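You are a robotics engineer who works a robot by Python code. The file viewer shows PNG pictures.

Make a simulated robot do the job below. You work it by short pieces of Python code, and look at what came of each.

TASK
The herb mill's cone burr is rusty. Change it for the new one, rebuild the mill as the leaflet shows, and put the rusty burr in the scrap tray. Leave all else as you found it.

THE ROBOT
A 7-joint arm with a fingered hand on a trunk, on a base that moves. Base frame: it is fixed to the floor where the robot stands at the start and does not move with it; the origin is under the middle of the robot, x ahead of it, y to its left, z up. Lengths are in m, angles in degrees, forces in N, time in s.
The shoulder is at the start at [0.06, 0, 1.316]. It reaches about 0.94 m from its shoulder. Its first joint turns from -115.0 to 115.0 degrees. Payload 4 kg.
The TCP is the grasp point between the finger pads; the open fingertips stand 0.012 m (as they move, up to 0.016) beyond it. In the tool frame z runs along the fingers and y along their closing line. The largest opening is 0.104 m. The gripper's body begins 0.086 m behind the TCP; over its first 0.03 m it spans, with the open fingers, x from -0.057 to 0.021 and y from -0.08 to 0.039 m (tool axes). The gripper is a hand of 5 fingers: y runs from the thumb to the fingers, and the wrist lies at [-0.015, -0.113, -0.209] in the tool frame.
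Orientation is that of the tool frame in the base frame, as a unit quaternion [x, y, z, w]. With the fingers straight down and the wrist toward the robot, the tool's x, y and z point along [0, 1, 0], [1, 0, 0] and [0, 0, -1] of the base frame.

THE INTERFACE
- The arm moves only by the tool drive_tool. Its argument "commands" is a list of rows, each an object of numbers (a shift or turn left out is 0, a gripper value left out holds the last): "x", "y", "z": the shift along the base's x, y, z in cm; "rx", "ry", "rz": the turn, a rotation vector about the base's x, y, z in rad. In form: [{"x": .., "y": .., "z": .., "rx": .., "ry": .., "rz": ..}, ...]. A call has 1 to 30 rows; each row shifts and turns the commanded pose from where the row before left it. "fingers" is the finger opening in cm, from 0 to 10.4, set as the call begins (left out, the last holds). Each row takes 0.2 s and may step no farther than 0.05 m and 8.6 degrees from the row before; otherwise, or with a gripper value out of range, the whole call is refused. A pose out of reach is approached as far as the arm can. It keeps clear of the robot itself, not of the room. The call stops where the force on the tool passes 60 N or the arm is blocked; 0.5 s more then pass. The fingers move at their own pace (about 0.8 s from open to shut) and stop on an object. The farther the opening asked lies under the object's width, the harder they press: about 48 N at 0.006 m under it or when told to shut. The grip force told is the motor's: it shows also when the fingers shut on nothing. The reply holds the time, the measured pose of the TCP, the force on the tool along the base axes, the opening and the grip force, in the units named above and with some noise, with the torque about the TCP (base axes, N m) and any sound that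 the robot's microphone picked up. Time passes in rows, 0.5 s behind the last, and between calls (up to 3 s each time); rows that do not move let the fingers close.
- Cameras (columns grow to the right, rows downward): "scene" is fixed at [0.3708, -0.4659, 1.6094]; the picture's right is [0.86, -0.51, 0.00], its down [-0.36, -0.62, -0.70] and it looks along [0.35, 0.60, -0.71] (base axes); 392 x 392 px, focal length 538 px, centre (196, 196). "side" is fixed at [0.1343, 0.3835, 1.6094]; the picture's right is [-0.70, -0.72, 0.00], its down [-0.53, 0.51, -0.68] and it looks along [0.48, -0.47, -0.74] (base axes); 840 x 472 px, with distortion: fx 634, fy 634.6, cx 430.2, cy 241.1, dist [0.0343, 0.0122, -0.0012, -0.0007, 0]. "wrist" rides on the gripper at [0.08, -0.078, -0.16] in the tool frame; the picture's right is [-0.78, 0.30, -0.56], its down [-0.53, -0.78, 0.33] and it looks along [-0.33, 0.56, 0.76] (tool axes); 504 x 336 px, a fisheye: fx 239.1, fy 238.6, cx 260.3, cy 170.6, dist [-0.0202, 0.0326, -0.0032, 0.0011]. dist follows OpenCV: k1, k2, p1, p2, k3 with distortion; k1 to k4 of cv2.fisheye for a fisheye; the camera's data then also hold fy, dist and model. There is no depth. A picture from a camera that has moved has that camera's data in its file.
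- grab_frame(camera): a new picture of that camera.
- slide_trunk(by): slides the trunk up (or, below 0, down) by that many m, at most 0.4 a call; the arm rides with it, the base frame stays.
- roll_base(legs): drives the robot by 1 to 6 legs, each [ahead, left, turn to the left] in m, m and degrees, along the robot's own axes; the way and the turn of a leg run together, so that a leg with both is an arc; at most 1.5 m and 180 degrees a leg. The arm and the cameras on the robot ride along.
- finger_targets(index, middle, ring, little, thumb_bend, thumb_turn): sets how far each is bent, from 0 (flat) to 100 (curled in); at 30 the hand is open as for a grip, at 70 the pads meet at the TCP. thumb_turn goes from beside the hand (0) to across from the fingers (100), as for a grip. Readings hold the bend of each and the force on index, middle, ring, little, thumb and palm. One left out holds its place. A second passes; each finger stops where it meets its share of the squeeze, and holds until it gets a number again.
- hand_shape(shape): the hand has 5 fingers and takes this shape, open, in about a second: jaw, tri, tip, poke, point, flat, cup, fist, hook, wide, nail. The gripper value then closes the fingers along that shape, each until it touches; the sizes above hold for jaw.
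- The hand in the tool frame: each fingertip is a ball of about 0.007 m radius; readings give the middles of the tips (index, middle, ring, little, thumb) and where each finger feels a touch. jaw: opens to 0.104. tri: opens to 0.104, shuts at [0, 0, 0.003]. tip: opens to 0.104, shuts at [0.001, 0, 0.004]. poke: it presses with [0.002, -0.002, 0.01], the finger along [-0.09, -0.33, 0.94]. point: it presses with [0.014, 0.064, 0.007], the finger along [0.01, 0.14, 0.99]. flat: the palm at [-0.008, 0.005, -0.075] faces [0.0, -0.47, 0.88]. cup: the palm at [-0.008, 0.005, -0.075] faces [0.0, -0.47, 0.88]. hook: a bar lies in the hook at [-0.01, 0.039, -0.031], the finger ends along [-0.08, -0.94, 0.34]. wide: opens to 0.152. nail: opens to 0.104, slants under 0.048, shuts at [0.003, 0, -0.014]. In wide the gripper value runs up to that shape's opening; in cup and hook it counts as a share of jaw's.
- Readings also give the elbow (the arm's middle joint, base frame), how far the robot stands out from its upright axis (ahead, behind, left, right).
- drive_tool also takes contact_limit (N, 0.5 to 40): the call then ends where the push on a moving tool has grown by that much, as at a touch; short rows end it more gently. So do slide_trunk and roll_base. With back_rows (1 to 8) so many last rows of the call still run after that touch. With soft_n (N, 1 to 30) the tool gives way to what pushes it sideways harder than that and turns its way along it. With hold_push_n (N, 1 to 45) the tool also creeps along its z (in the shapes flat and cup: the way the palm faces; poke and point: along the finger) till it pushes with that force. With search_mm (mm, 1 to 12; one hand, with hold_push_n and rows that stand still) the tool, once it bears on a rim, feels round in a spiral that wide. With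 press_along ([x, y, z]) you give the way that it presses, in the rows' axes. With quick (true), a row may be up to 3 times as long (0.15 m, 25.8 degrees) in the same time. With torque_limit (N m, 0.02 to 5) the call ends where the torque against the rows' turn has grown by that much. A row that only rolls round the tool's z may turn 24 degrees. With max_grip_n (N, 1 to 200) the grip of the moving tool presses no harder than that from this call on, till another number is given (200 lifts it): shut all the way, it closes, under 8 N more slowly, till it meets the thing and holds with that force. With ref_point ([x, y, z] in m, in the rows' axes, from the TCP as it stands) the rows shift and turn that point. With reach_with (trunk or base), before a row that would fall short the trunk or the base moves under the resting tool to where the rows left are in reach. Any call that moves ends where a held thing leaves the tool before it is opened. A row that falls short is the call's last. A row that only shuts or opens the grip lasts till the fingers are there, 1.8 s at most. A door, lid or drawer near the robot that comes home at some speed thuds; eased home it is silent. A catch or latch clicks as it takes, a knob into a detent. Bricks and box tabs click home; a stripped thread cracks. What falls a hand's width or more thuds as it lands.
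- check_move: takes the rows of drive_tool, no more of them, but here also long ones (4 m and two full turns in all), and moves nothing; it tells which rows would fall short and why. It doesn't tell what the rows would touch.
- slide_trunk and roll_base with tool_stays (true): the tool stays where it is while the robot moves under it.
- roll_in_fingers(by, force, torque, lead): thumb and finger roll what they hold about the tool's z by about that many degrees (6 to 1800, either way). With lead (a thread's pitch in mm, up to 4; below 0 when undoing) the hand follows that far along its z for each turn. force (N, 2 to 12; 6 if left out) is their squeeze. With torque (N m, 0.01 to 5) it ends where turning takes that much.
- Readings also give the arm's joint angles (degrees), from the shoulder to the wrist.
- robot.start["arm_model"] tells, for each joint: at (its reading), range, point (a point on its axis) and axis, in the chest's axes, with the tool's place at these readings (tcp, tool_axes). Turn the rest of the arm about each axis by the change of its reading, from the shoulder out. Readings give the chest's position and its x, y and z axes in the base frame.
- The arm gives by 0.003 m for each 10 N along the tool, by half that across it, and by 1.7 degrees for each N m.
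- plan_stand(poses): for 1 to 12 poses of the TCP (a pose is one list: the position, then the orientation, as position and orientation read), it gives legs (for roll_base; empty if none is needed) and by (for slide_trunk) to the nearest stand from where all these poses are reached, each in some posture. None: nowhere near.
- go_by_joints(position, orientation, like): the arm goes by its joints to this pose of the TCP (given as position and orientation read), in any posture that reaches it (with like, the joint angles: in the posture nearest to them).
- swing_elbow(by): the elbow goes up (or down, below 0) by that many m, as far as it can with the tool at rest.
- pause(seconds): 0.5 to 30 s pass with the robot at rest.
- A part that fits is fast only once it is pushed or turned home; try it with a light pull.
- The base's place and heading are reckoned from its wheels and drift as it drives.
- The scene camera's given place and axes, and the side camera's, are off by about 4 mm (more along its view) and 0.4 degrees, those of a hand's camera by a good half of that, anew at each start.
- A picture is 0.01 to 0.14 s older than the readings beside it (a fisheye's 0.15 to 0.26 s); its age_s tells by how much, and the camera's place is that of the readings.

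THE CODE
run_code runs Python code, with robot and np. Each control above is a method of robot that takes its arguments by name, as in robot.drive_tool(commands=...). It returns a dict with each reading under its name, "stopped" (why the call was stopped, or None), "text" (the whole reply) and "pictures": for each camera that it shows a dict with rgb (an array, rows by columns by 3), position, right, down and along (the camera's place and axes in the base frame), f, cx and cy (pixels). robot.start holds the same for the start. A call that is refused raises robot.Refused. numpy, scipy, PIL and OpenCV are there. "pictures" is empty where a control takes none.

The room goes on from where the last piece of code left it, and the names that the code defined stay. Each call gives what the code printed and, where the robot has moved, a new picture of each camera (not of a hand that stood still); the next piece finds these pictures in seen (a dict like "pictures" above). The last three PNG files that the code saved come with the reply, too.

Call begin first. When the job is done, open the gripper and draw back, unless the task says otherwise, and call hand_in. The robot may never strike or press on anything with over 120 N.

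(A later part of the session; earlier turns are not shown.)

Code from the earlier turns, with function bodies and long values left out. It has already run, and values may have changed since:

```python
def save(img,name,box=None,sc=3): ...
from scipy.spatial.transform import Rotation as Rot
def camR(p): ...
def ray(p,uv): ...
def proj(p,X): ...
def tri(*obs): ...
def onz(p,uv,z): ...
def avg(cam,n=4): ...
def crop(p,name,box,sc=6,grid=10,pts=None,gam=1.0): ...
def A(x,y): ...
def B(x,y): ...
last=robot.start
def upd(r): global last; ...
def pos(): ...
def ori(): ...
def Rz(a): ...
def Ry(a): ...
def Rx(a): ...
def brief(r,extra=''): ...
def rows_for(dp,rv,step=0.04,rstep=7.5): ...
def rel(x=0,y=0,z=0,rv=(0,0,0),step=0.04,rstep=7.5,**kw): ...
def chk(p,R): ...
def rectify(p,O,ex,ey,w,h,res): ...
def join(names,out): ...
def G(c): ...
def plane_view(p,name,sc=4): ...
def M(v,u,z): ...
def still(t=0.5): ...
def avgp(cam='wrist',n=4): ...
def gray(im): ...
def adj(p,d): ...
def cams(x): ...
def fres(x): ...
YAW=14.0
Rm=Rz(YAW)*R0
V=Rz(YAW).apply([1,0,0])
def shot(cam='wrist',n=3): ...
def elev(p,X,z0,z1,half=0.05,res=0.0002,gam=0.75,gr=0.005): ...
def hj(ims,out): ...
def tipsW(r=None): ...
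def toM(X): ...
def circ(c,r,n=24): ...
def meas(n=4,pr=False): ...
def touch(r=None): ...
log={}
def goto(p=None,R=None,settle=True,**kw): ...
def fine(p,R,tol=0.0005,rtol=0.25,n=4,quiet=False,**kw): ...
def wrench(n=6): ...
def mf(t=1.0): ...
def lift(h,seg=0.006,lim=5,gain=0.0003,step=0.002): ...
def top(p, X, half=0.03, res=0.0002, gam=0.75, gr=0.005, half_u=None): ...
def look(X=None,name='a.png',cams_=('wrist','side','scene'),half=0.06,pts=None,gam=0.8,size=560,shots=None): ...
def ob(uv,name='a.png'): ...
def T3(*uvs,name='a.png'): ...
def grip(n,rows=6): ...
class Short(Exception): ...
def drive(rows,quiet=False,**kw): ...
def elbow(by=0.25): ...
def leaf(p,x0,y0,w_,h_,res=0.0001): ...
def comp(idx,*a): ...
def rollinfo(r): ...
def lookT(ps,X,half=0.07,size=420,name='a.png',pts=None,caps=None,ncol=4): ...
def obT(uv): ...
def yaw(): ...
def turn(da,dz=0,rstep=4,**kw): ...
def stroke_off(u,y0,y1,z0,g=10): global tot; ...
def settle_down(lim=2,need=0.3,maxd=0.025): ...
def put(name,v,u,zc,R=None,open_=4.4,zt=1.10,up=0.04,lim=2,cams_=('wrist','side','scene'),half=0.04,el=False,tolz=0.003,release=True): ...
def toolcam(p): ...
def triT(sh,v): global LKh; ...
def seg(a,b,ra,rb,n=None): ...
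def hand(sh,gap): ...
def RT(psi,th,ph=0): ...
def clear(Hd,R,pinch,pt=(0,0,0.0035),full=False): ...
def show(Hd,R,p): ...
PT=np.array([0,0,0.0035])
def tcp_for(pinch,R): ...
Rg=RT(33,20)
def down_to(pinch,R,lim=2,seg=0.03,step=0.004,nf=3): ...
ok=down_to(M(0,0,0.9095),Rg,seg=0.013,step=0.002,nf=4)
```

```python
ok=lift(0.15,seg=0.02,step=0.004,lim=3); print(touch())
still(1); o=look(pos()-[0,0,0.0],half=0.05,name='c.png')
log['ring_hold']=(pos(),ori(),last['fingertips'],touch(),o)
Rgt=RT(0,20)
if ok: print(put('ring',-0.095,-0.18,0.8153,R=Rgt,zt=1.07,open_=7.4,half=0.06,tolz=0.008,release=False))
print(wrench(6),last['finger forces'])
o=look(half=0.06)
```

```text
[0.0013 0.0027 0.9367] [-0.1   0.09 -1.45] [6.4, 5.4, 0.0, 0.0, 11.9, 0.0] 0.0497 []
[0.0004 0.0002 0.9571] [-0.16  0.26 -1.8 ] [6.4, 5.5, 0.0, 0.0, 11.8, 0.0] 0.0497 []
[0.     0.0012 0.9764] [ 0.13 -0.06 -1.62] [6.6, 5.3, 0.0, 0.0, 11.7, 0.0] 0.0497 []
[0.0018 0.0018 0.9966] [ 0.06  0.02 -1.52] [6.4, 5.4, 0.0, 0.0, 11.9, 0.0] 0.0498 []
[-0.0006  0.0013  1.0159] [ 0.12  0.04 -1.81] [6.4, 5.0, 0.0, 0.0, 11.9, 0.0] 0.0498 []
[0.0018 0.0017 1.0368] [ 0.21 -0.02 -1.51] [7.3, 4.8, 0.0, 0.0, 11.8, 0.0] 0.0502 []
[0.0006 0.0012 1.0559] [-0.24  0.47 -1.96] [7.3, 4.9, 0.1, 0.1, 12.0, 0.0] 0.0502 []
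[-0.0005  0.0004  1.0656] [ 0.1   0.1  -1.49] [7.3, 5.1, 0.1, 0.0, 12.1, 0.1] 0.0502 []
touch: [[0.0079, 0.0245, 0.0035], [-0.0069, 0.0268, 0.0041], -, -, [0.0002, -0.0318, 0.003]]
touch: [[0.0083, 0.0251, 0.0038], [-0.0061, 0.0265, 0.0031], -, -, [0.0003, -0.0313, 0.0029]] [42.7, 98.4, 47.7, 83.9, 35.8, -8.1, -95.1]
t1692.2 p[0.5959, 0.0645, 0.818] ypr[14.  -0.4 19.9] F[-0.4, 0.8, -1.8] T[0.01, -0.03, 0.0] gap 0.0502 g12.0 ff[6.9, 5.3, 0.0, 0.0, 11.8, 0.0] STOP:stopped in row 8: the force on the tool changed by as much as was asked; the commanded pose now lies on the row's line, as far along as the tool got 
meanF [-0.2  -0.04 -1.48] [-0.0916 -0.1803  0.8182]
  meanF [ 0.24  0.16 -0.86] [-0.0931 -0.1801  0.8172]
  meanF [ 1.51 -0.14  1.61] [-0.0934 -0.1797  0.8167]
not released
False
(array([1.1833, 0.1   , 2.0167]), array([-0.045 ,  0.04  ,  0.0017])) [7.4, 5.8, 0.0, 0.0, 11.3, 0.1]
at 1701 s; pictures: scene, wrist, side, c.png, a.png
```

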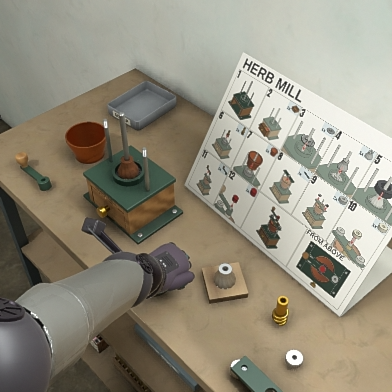

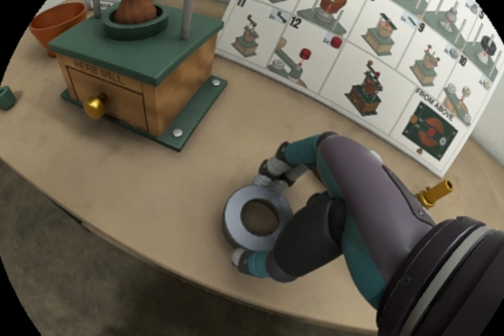

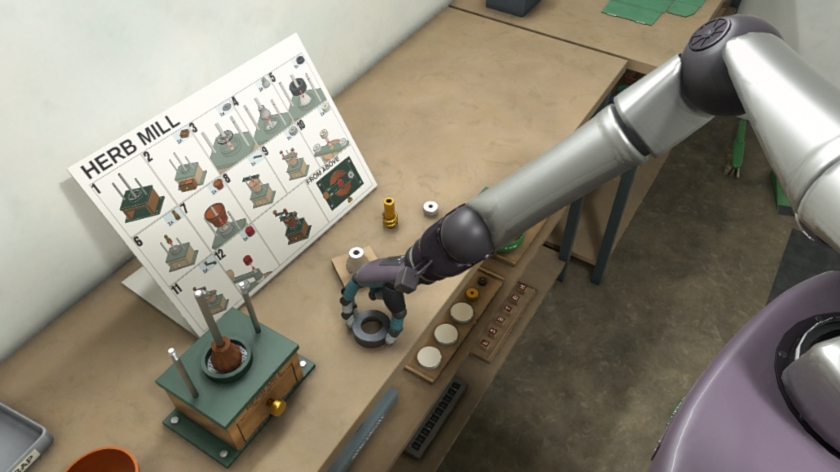

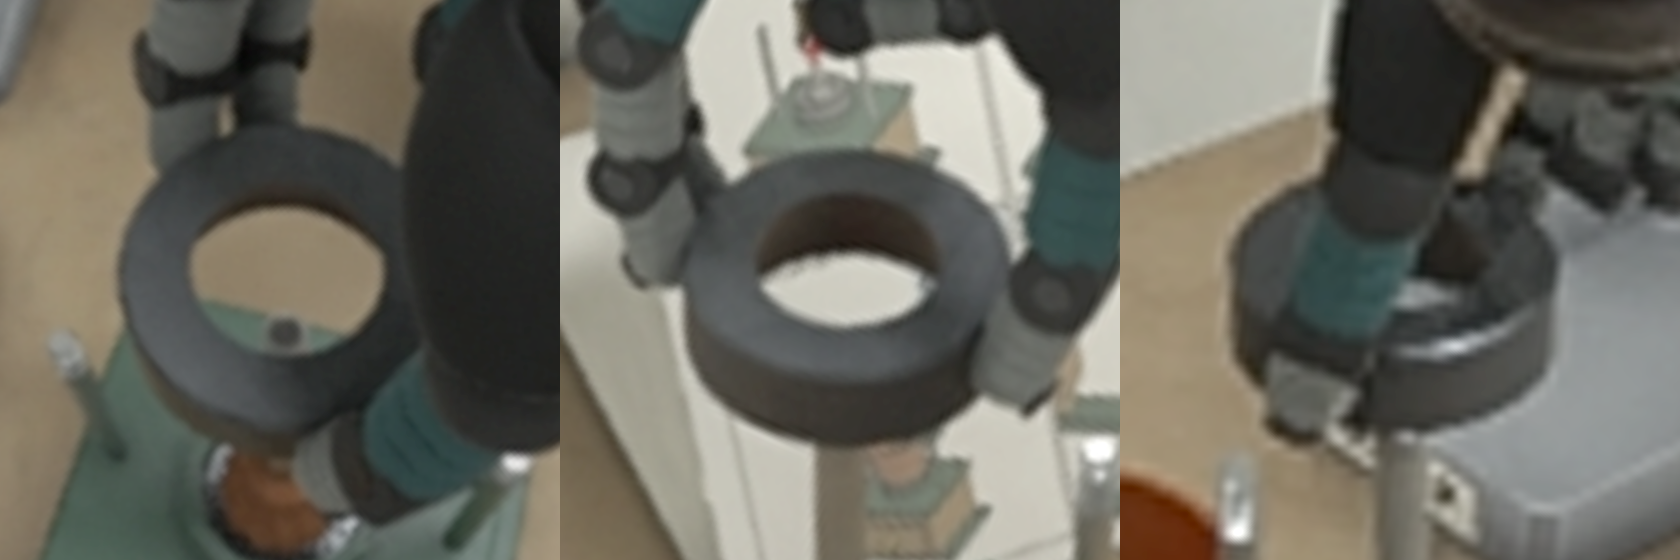

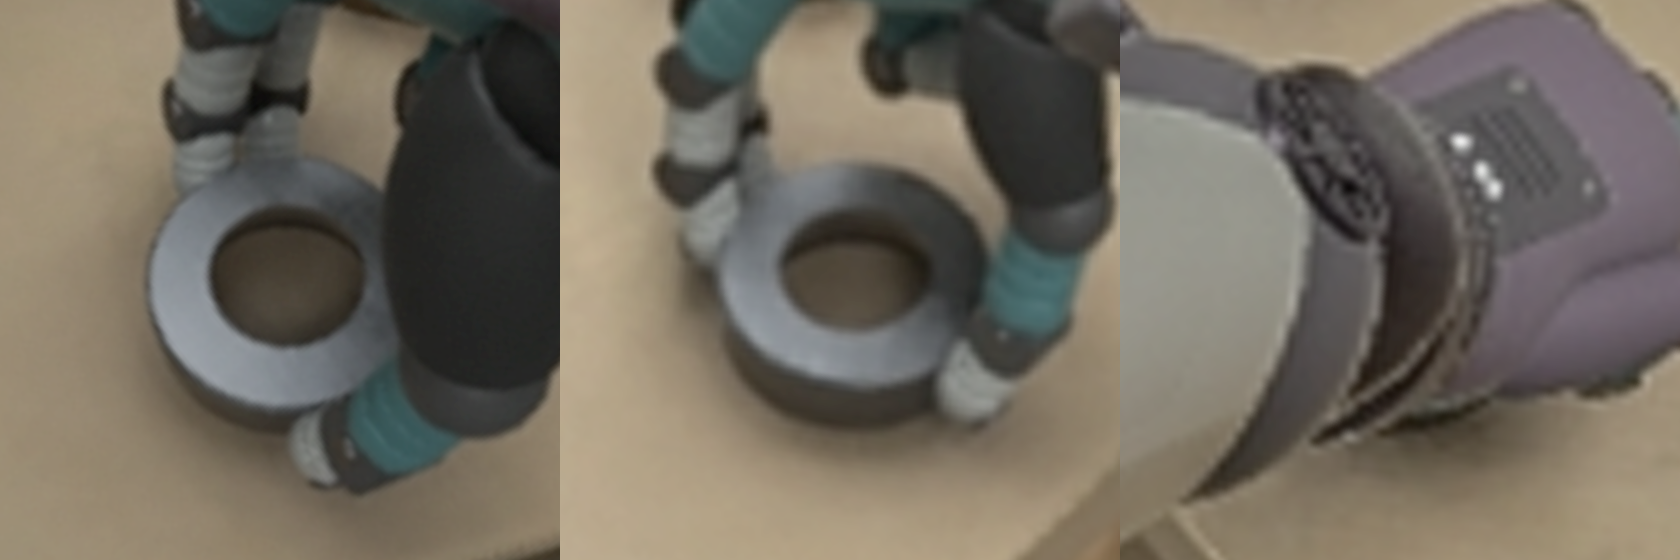

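```python
drive([{}]*5,fingers=7.4)
rel(z=0.05,step=0.008); still(1)
log['ring_shots']=look(log['ring_put'][0],half=0.06,name='b.png')
rel(z=0.2,quiet=True); elbow(0.15)
goto(tcp_for(M(0,0,1.07),Rg),Rg,quiet=True,fingers=4.0); print(last['joint angles'])
fine(tcp_for(M(0,0,1.05),Rg),Rg,n=2)
ok=down_to(M(0,0,0.95),Rg)
o=look(M(0,0,0.91),half=0.045)
w4=o['wrist']
```

```text
t1703.2 p[0.5936, 0.0641, 0.817] ypr[14.1 -0.4 19.9] F[0.2, -1.5, -0.4] T[0.0, -0.01, 0.01] gap 0.0763 g0.1 ff[0.0, 0.0, 0.0, 0.0, 0.0, 0.0]  
t1705.1 p[0.592, 0.0662, 0.8663] ypr[13.9 -0.5 19.8] F[0.3, 0.1, 0.0] T[0.01, -0.02, -0.03] gap 0.0763 g0.1 ff[0.1, 0.1, 0.0, 0.0, 0.0, 0.0]  
elbow [0.2984, -0.0607, 1.5627] [14.2, 45.2, 10.3, 103.9, 88.1, 21.9, -98.4] None
[-9.9, 59.0, 3.0, 71.7, 56.4, 40.5, -70.9]
fine M [ 0.0015 -0.0014  1.0521] err [ 0.9 -0.2 -1.2] ang 0.40 it1 F[-1.4, -0.3, 0.4]
fine M [-0.0008 -0.0028  0.9535] err [-1.  -2.1  0.2] ang 0.35 it2 F[0.2, 0.2, -0.5]
at 1740 s; pictures: scene, wrist, side, b.png, a.png
```

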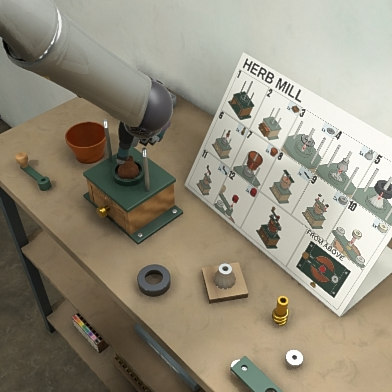

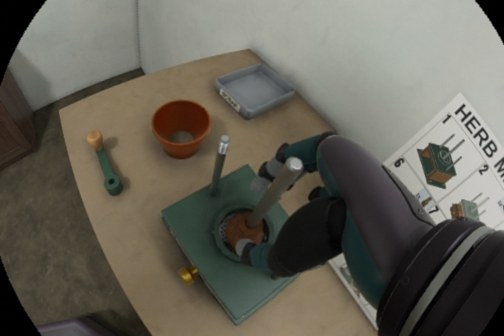

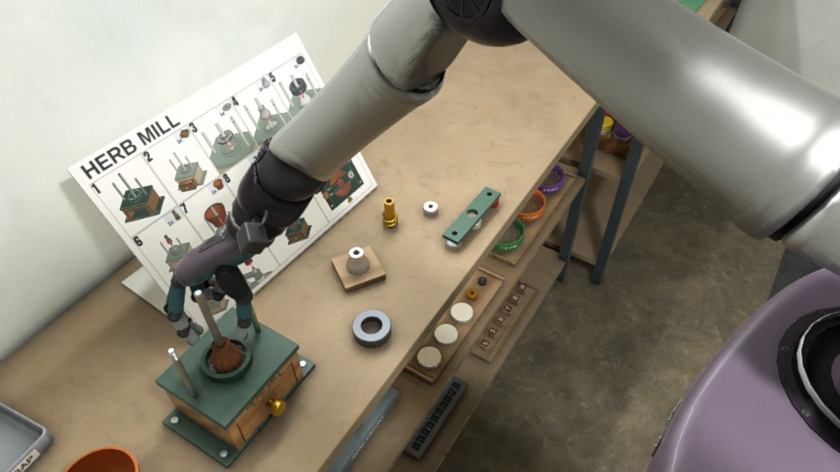

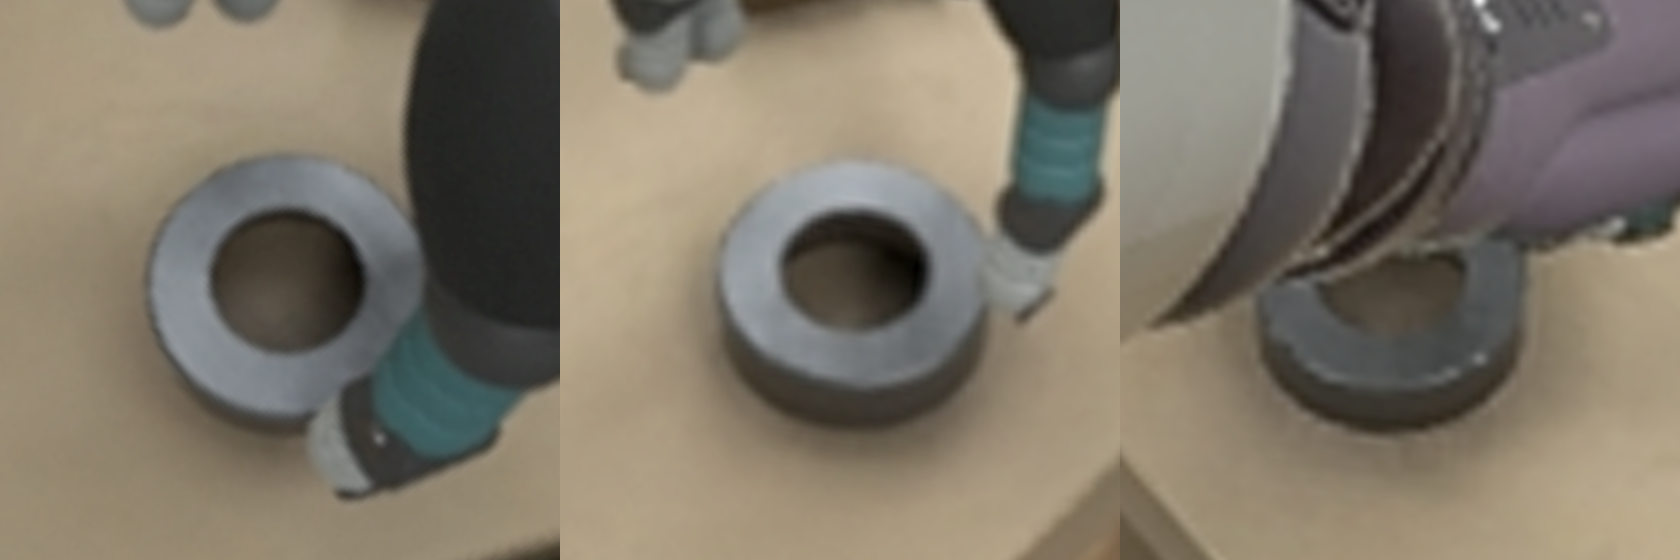

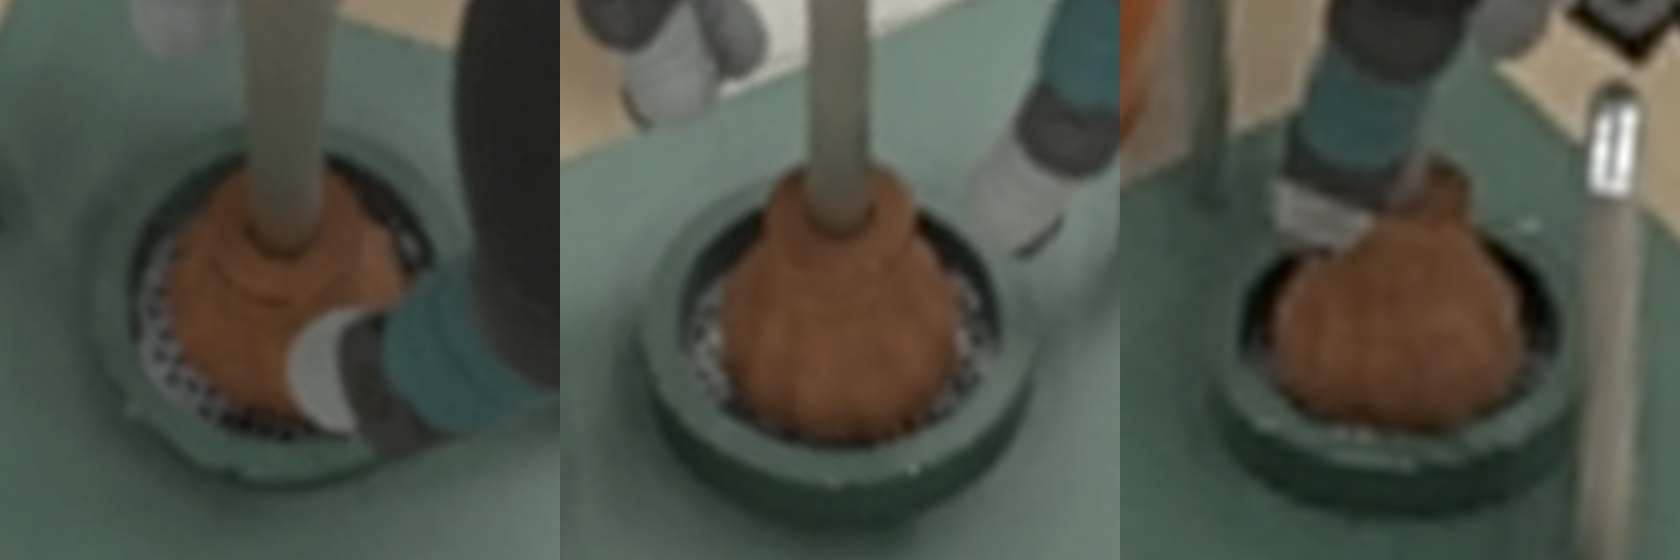

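```python
hh=Rz(YAW+33).apply([1,0,0])
ok=down_to(M(0,0,0.921)-0.0008*hh,Rg,seg=0.015,step=0.002,nf=4); print(ok,mf(),last['finger forces'])
if ok:
    grip(12)
    log['rusty_pick']=(pos(),ori(),last['fingertips'],touch())
    lift(0.008,seg=0.002,step=0.001); print(touch())
o=look(M(0,0,0.915),half=0.045)
```

```text
fine M [ 0.0004 -0.0006  0.9241] err [ 0.2  0.9 -0.2] ang 0.42 it3 F[-1.0, 0.1, -0.3]
True [0.14 0.01 0.13] [0.0, 0.0, 0.1, 0.1, 0.0, 0.1]
t1761.0 p[0.6418, 0.2614, 0.9242] ypr[47.  -0.2 19.5] F[-0.5, 0.5, 0.6] T[0.05, -0.07, 0.03] gap 0.0149 g11.7 ff[5.9, 7.4, 0.1, 0.1, 11.7, 0.0]  
touch: [[0.0065, 0.0086, 0.0035], [-0.0061, 0.012, 0.0089], -, -, [-0.0016, -0.0109, 0.0027]] [[0.0087, 0.0124, 0.0037], [-0.0085, 0.0166, 0.0049], [0.0002, -0.0155, 0.0028]] meanF [-0.42  0.49  0.28] M [ 0.0005 -0.0004  0.9242]
[-0.001  -0.0002  0.9265] [ 1.81  1.35 -2.31] [5.2, 7.7, 0.0, 0.0, 10.4, 0.1] 0.014 []
[0.0008 0.0001 0.9284] [-1.84  0.69 -2.53] [5.1, 5.9, 0.0, 0.1, 11.5, 0.0] 0.0139 []
[-0.0001  0.0015  0.9313] [ 1.21 -0.25 -1.86] [4.8, 7.7, 0.1, 0.1, 10.8, 0.1] 0.0141 []
touch: [[0.006, 0.0083, 0.0031], [-0.0064, 0.0113, 0.0076], -, -, [-0.0024, -0.0114, 0.0027]]
at 1768 s; pictures: scene, wrist, side, a.png
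```

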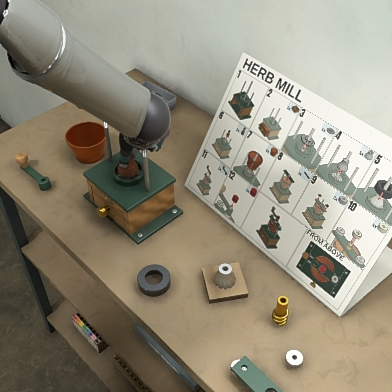

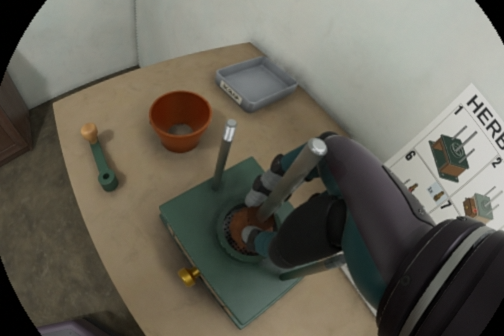

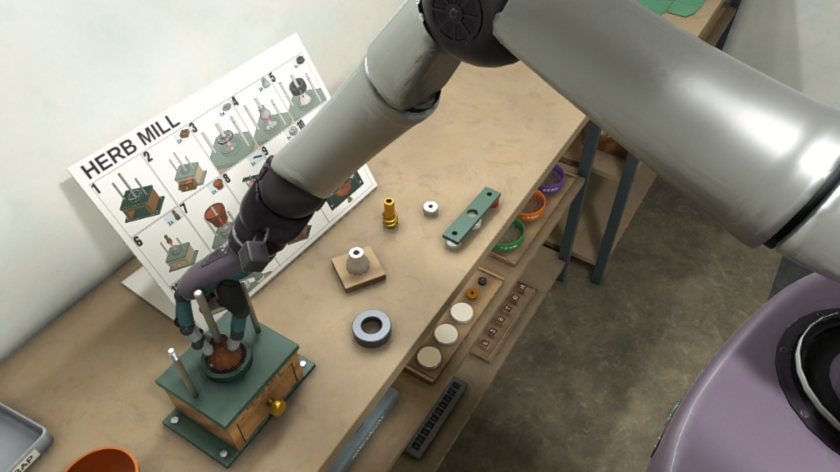

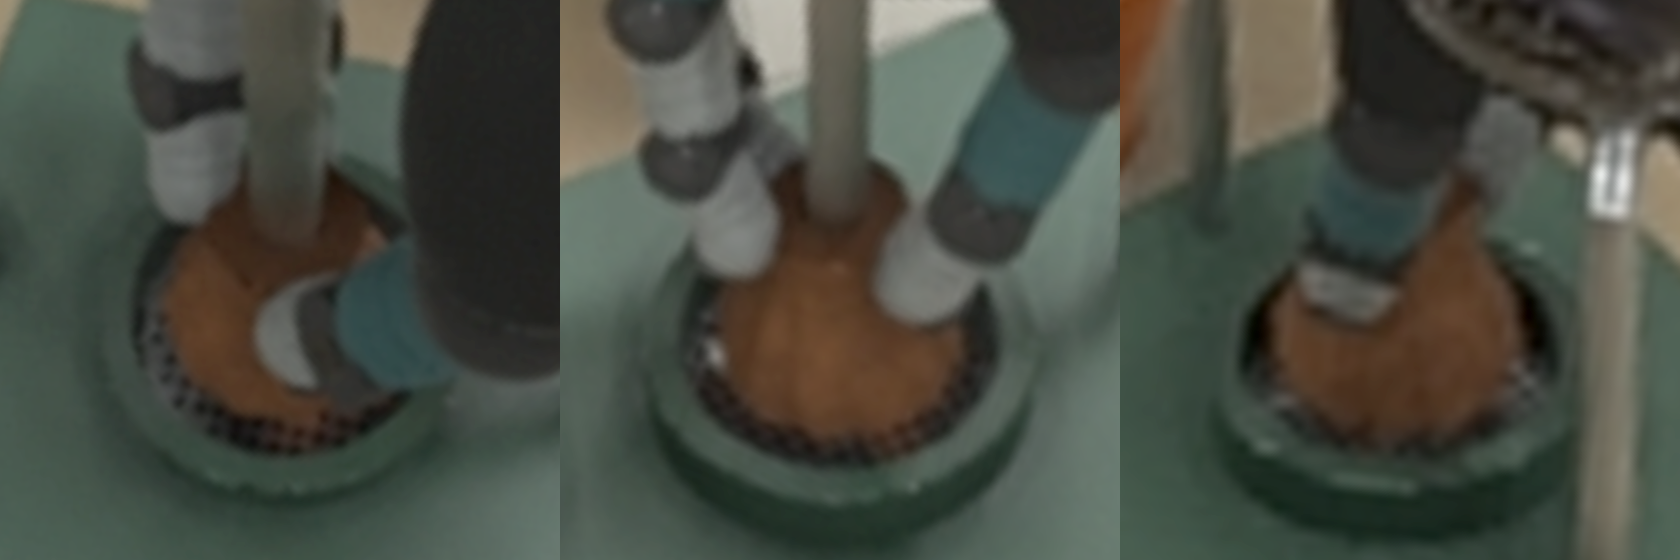

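```python
ok=lift(0.15,seg=0.012,step=0.003,lim=4,gain=0.0002); print(touch())
still(1); o=look(pos()-[0,0,0.015],half=0.04)
log['rusty_hold']=(pos(),ori(),last['fingertips'],touch(),o); print(wrench(6))
```

```text
[-0.      0.0008  0.9437] [ 1.5   0.21 -1.72] [5.3, 8.3, 0.0, 0.0, 11.0, 0.0] 0.0142 []
[0.0002 0.0021 0.9545] [-1.58 -0.88 -2.07] [5.0, 7.6, 0.1, 0.0, 12.2, 0.0] 0.0141 []
[0.0001 0.0017 0.9664] [-2.47 -0.13 -2.26] [4.6, 5.5, 0.0, 0.0, 11.1, 0.0] 0.0136 []
[-0.0007  0.0007  0.9787] [-0.54  0.93 -2.04] [4.5, 7.1, 0.0, 0.1, 10.9, 0.0] 0.0136 []
[0.0008 0.0007 0.991 ] [-2.53  0.23 -2.39] [4.9, 6.6, 0.0, 0.0, 12.1, 0.0] 0.0131 []
[-0.0009  0.0005  1.0045] [ 2.24  0.88 -1.85] [4.7, 8.9, 0.1, 0.1, 10.7, 0.0] 0.0139 []
[-0.0008  0.0009  1.0167] [ 0.34  0.61 -2.17] [4.9, 7.3, 0.0, 0.0, 11.2, 0.0] 0.0141 []
[-0.0007  0.001   1.0295] [-0.3   0.63 -2.09] [4.8, 7.3, 0.1, 0.0, 11.1, 0.0] 0.0142 []
[-0.0004  0.0016  1.039 ] [ 0.57  1.42 -1.68] [5.1, 7.7, 0.0, 0.1, 11.1, 0.0] 0.0138 []
[0.0009 0.0008 1.0524] [ 0.14  0.03 -1.31] [5.1, 7.4, 0.1, 0.0, 11.6, 0.0] 0.0146 []
[-0.0002  0.0023  1.064 ] [ 1.43 -0.38 -1.87] [5.0, 8.0, 0.1, 0.0, 11.3, 0.0] 0.0147 []
[0.0004 0.0017 1.0759] [-0.03  0.24 -1.1 ] [5.0, 7.0, 0.0, 0.1, 11.5, 0.1] 0.0147 []
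[-0.0009  0.0023  1.0788] [ 0.28 -0.02 -1.68] [5.0, 7.1, 0.0, 0.0, 11.5, 0.0] 0.0147 []
[-0.0003  0.0018  1.0827] [ 0.3   0.08 -1.46] [4.9, 7.1, 0.0, 0.0, 11.5, 0.1] 0.0147 []
touch: [[0.0059, 0.0071, 0.0037], [-0.0077, 0.0109, 0.0051], -, -, [-0.0012, -0.0119, 0.0033]]
(array([-0.1333, -0.2333, -1.5   ]), array([-0.0017,  0.005 ,  0.0117]))
at 1806 s; pictures: scene, wrist, side, a.png
```

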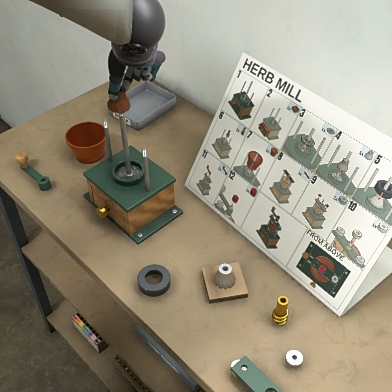

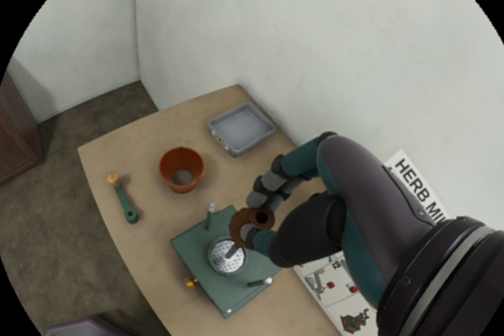

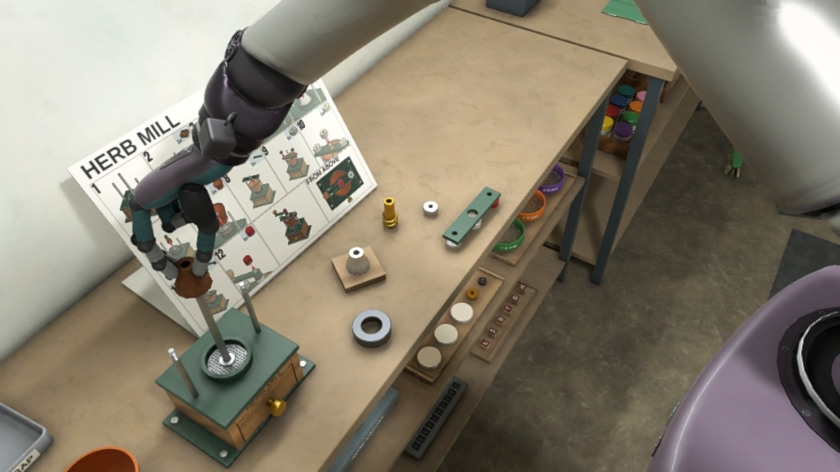

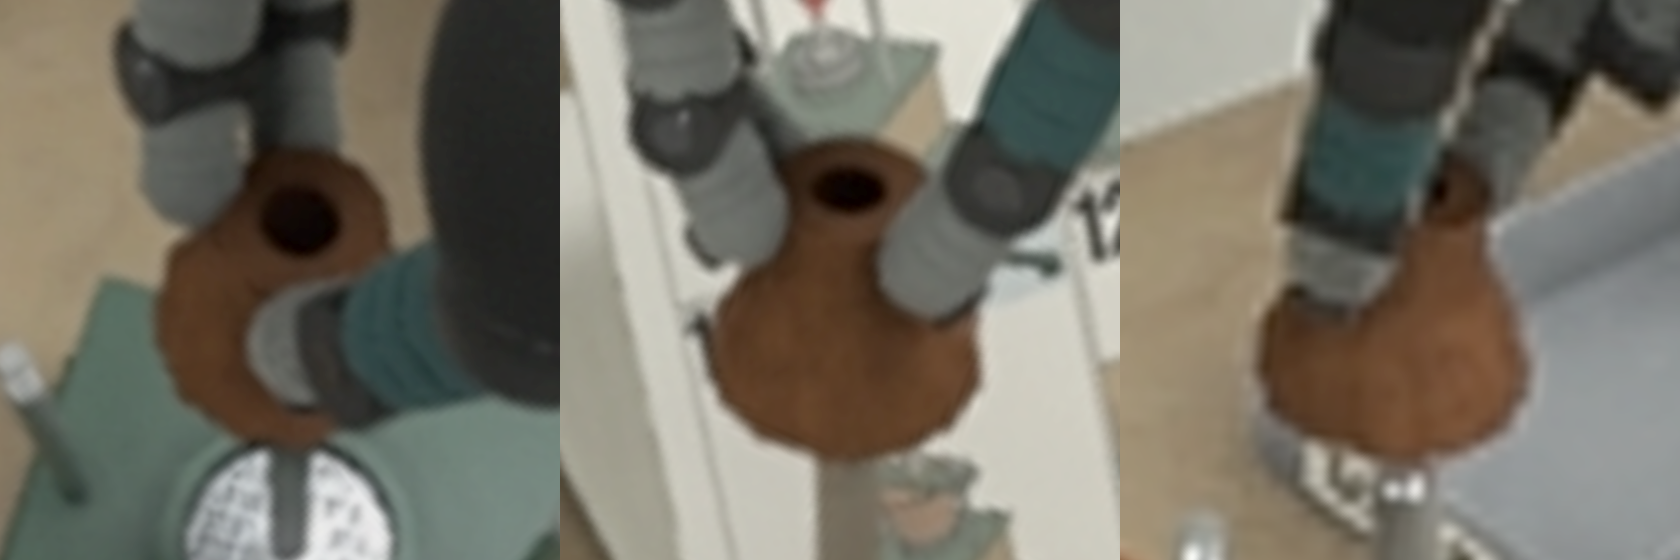

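```python
t_=T3((300,221),(850,189)); b_=T3((846.5,345),(1394,370))
ax=(t_-b_)/np.linalg.norm(t_-b_); print(ax,np.degrees(np.arccos(ax[2])))
axT=ori().inv().apply(ax)
def upright(R,axT):
    a=R.apply(axT); rv=np.cross(a,[0,0,1.]); s=np.linalg.norm(rv)
    return Rot.from_rotvec(rv/max(s,1e-9)*np.arcsin(s))*R
Rp=upright(Rgt,axT)
print(put('rusty',0.02,-0.16,0.833,R=Rp,zt=1.09,open_=4.4,half=0.05,tolz=0.004))
```

```text
M [ 0.0018 -0.0006  1.0834] W [0.6432 0.2616 1.0834] tool [-0.0027  0.0006 -0.0019] [0.0004, 0.0004]
M [-0.0014  0.0009  1.0536] W [0.6397 0.2622 1.0536] tool [-0.01   -0.0014  0.0272] [0.0008, 0.0008]
[ 0.1154 -0.021   0.9931] 6.736830094589158
touch: [[0.0062, 0.0068, 0.003], [-0.0079, 0.0106, 0.0037], -, -, [-0.0008, -0.0094, 0.0031]] [5.3, 85.8, 11.2, 65.4, 114.2, 15.7, -128.6]
t1820.4 p[0.6996, 0.1112, 0.8331] ypr[14.4 -3.8 14.1] F[0.2, 0.6, -0.1] T[0.02, 0.01, -0.03] gap 0.0142 g11.8 ff[4.5, 8.2, 0.1, 0.0, 11.6, 0.0] STOP:stopped in row 10: the force on the tool changed by as much as was asked; the commanded pose now lies on the row's line, as far along as the tool got 
meanF [-0.68  0.42  0.41] [ 0.0206 -0.1603  0.8329]
True
at 1827 s; pictures: scene, wrist, side, b.png
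```

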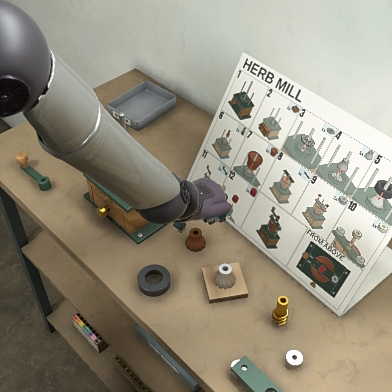

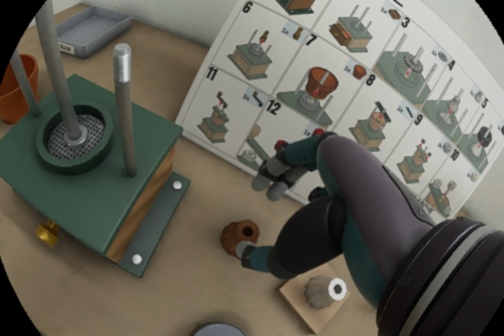

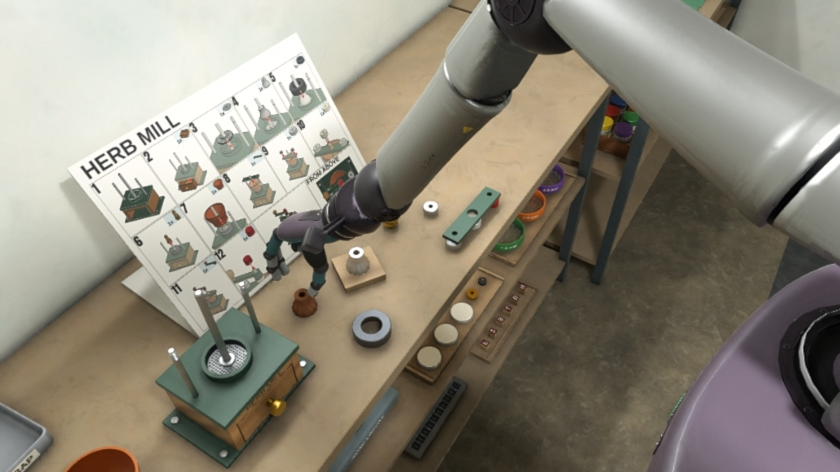

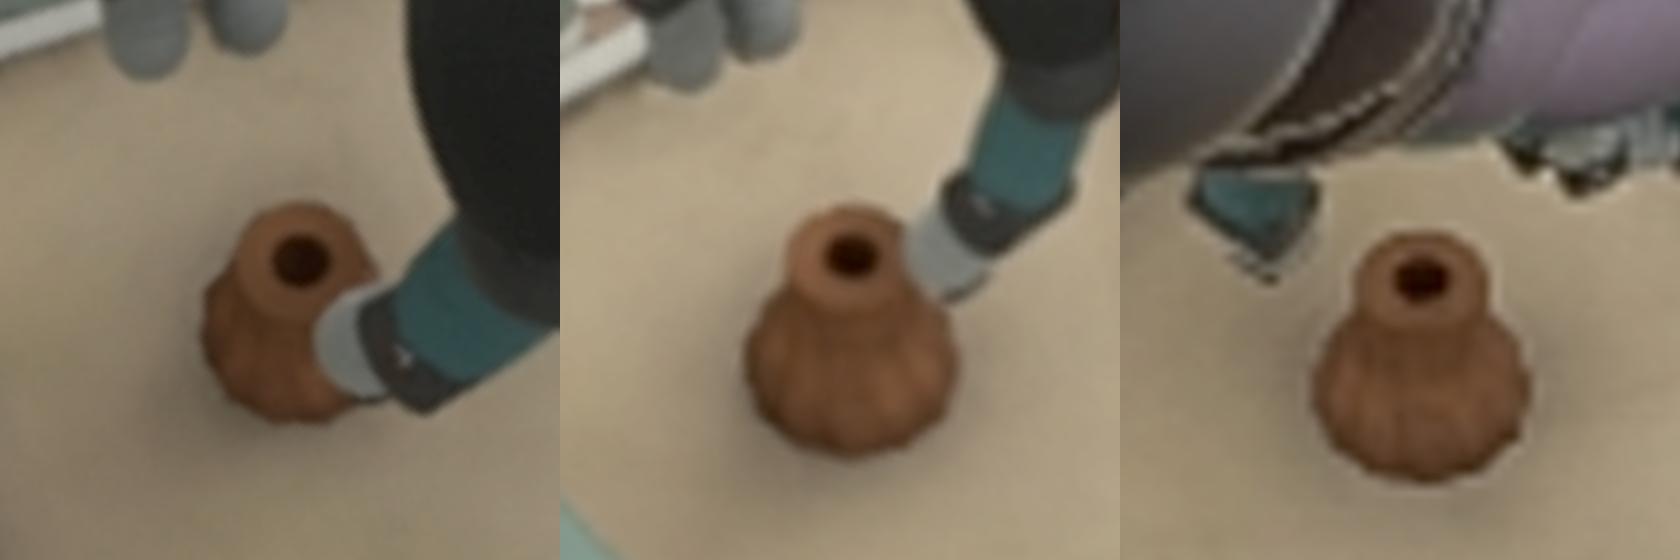

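```python
rel(z=0.04,quiet=True)
NB=np.array([0.7000,-0.0007,0.8493])
goto(tcp_for(NB+[0,0,0.06],Rgt),Rgt,quiet=True,fingers=4.0)
fine(tcp_for(NB+[0,0,0.025],Rgt),Rgt,n=3); print(last['joint angles'])
o=look(NB-[0,0,0.01],half=0.04,pts=np.vstack([circ(NB,0.012),circ(NB-[0,0,0.034],0.0195),tipsW()]))
```

```text
fine M [-0.0052 -0.2718  0.8774] err [ 1.7 -1.4 -0.2] ang 0.25 it2 F[0.8, -0.5, -0.7]
[14.7, 83.2, 5.3, 61.7, 76.1, 27.8, -90.0]
at 1838 s; pictures: scene, wrist, side, a.png
```

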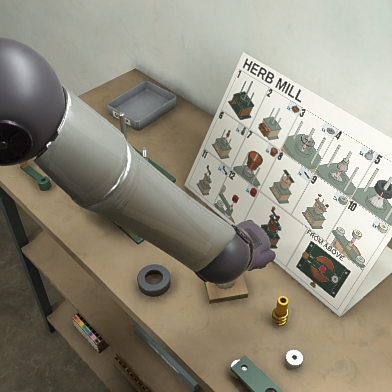

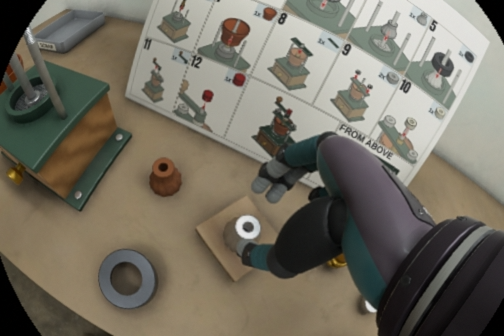

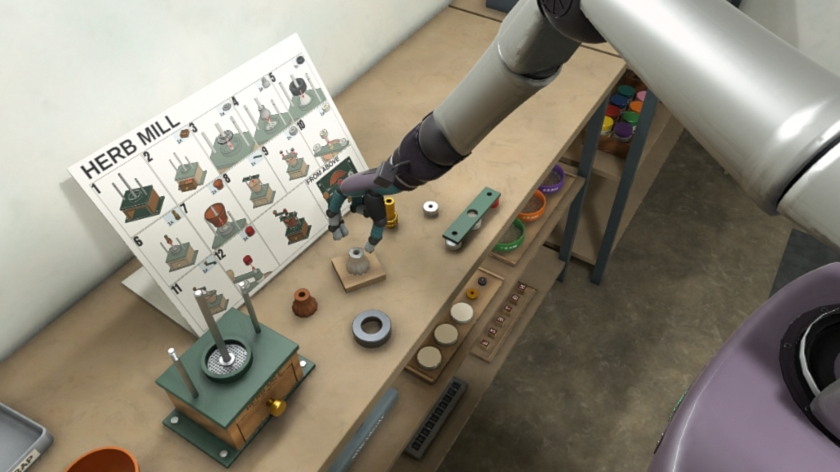

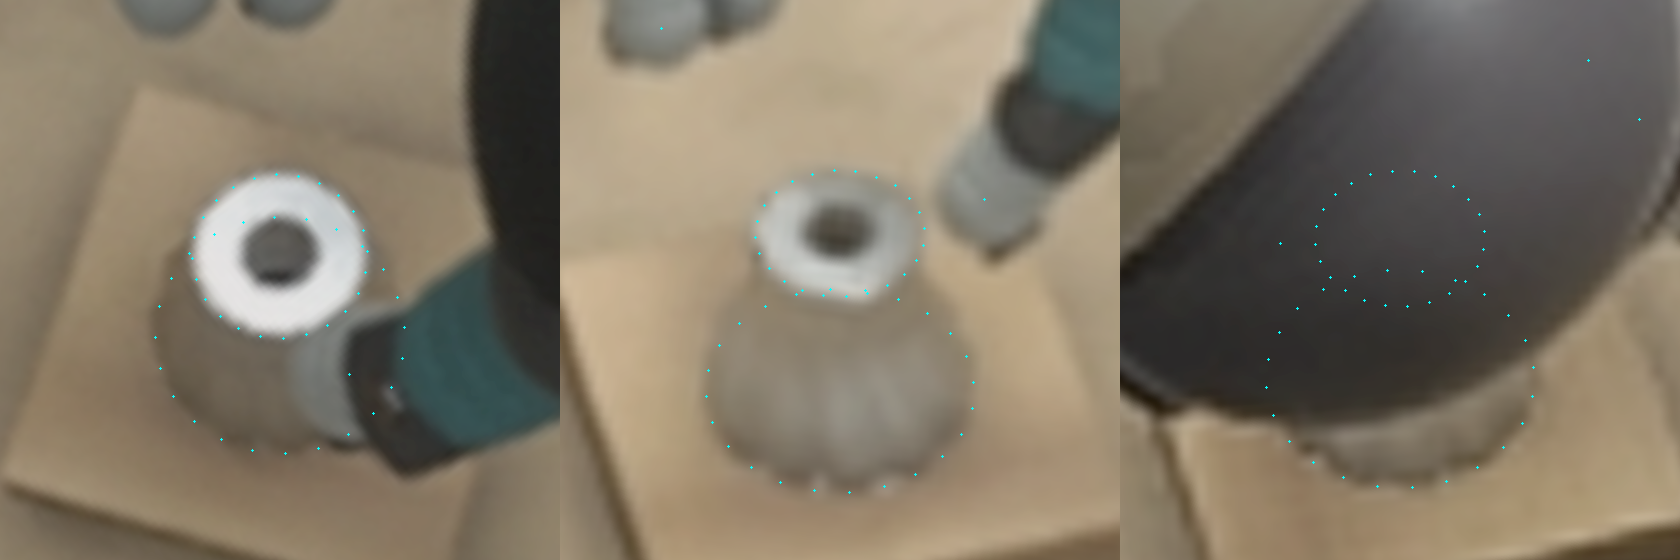

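```python
ok=down_to(NB-[0,0,0.006]-0.0008*V,Rgt,seg=0.016,step=0.002,nf=4)
if ok:
    grip(10)
    log['new_pick']=(pos(),ori(),last['fingertips'],touch())
    ok=lift(0.04,seg=0.008,step=0.002); print(touch(),wrench(6))
o=look(pos()-[0,0,0.015],half=0.05)
```

```text
fine M [-0.0058 -0.2706  0.8459] err [ 1.6 -0.2 -0.7] ang 0.24 it3 F[-0.3, -0.1, 0.3]
t1859.1 p[0.7012, -0.0021, 0.8461] ypr[14.2 -0.  19.9] F[0.4, 0.6, 0.7] T[0.0, -0.05, 0.01] gap 0.0183 g10.3 ff[4.0, 5.3, 0.0, 0.0, 8.6, 0.1]  
touch: [[0.0057, 0.0102, 0.0027], [-0.006, 0.011, 0.0084], -, -, [-0.0006, -0.0127, 0.0016]] [[0.0077, 0.0143, 0.0042], [-0.0086, 0.0155, 0.0042], [0.0003, -0.0166, 0.0012]] meanF [0.01 0.72 1.05] M [-0.0056 -0.2705  0.8461]
[-0.0062 -0.2698  0.855 ] [-0.28 -0.26 -1.31] [4.0, 4.8, 0.0, 0.0, 8.3, 0.1] 0.018 []
[-0.0067 -0.2681  0.8623] [ 0.04 -0.13 -1.26] [4.0, 4.8, 0.0, 0.0, 8.3, 0.0] 0.018 []
[-0.0059 -0.2683  0.8706] [ 0.23 -0.11 -1.15] [4.7, 5.6, 0.0, 0.0, 8.7, 0.0] 0.0157 []
[-0.0064 -0.2696  0.8775] [-0.13  0.13 -1.37] [4.6, 5.5, 0.1, 0.0, 9.2, 0.0] 0.0175 []
[-0.006  -0.2705  0.8882] [ 0.07 -0.08 -1.3 ] [3.9, 6.0, 0.0, 0.0, 9.0, 0.0] 0.0157 []
touch: [[0.006, 0.0096, 0.0029], [-0.0048, 0.0093, 0.0076], -, -, [-0.0004, -0.0122, 0.0024]] (array([ 0.3833, -0.0667, -1.6333]), array([-0.0033, -0.0083,  0.    ]))
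at 1875 s; pictures: scene, wrist, side, a.png
```

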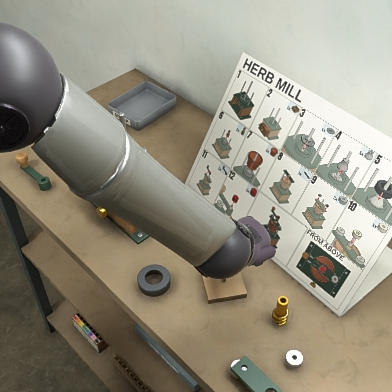

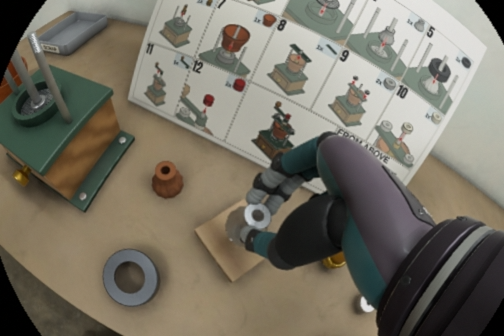

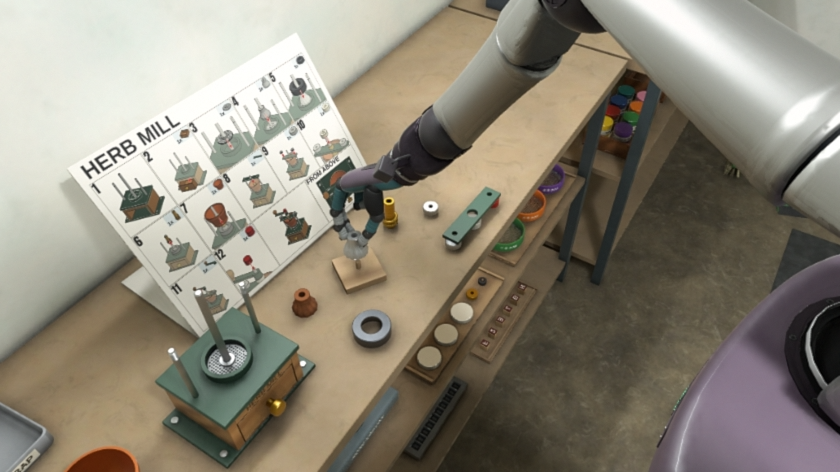

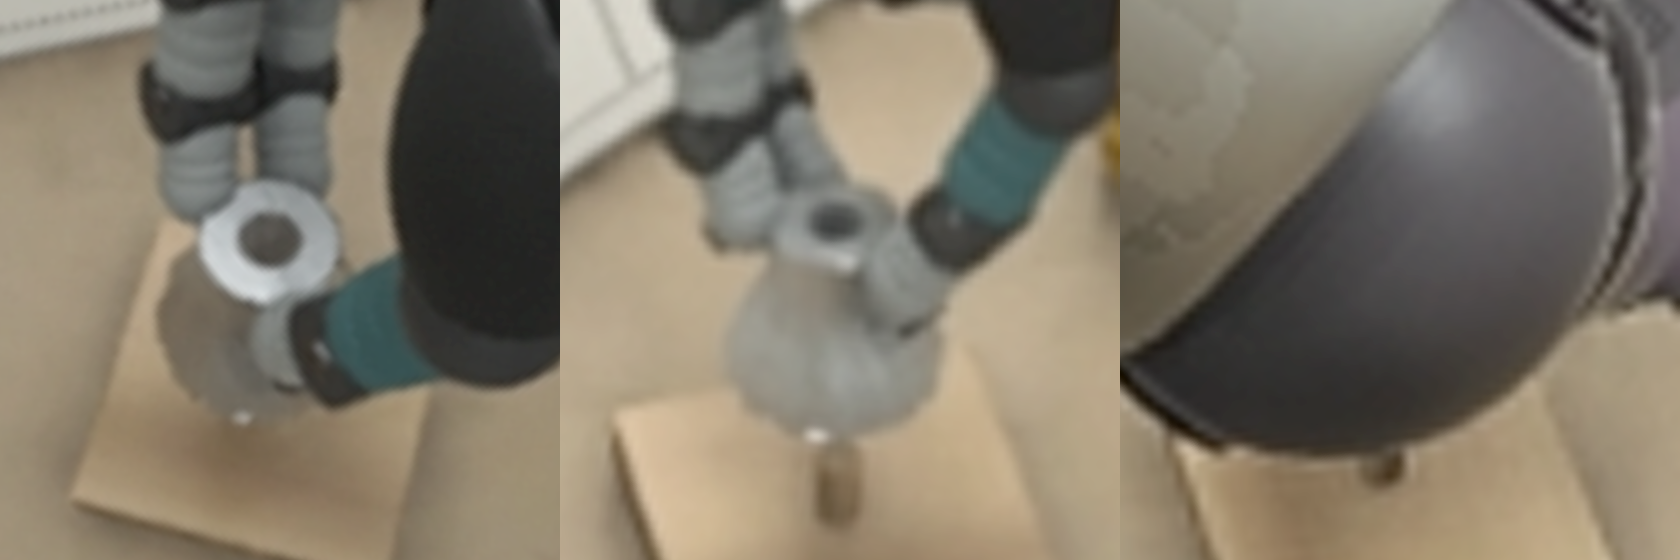

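```python
goto(pos()*[1,1,0]+[0,0,1.10],Rgt,step=0.02,quiet=True)
goto(tcp_for(M(0,0,1.10),Rg),Rg,step=0.02,rstep=4,quiet=True); print(last['joint angles'])
fine(tcp_for(M(0,0,1.078),Rg),Rg,n=3)
X=M(0,0,1.058)
o={c:shot(c,5) for c in ('wrist','side','scene')}
o=look(X,half=0.035,shots=o); print(touch())
```

```text
[-11.9, 55.4, 0.5, 73.2, 56.9, 42.1, -68.8]
fine M [ 0.0016 -0.0008  1.082 ] err [0.9 0.4 0.7] ang 0.21 it2 F[0.6, -0.1, -1.6]
touch: [[0.0054, 0.0093, 0.0034], [-0.006, 0.0104, 0.0048], -, -, [-0.0006, -0.012, 0.0026]]
at 1892 s; pictures: scene, wrist, side, a.png
```

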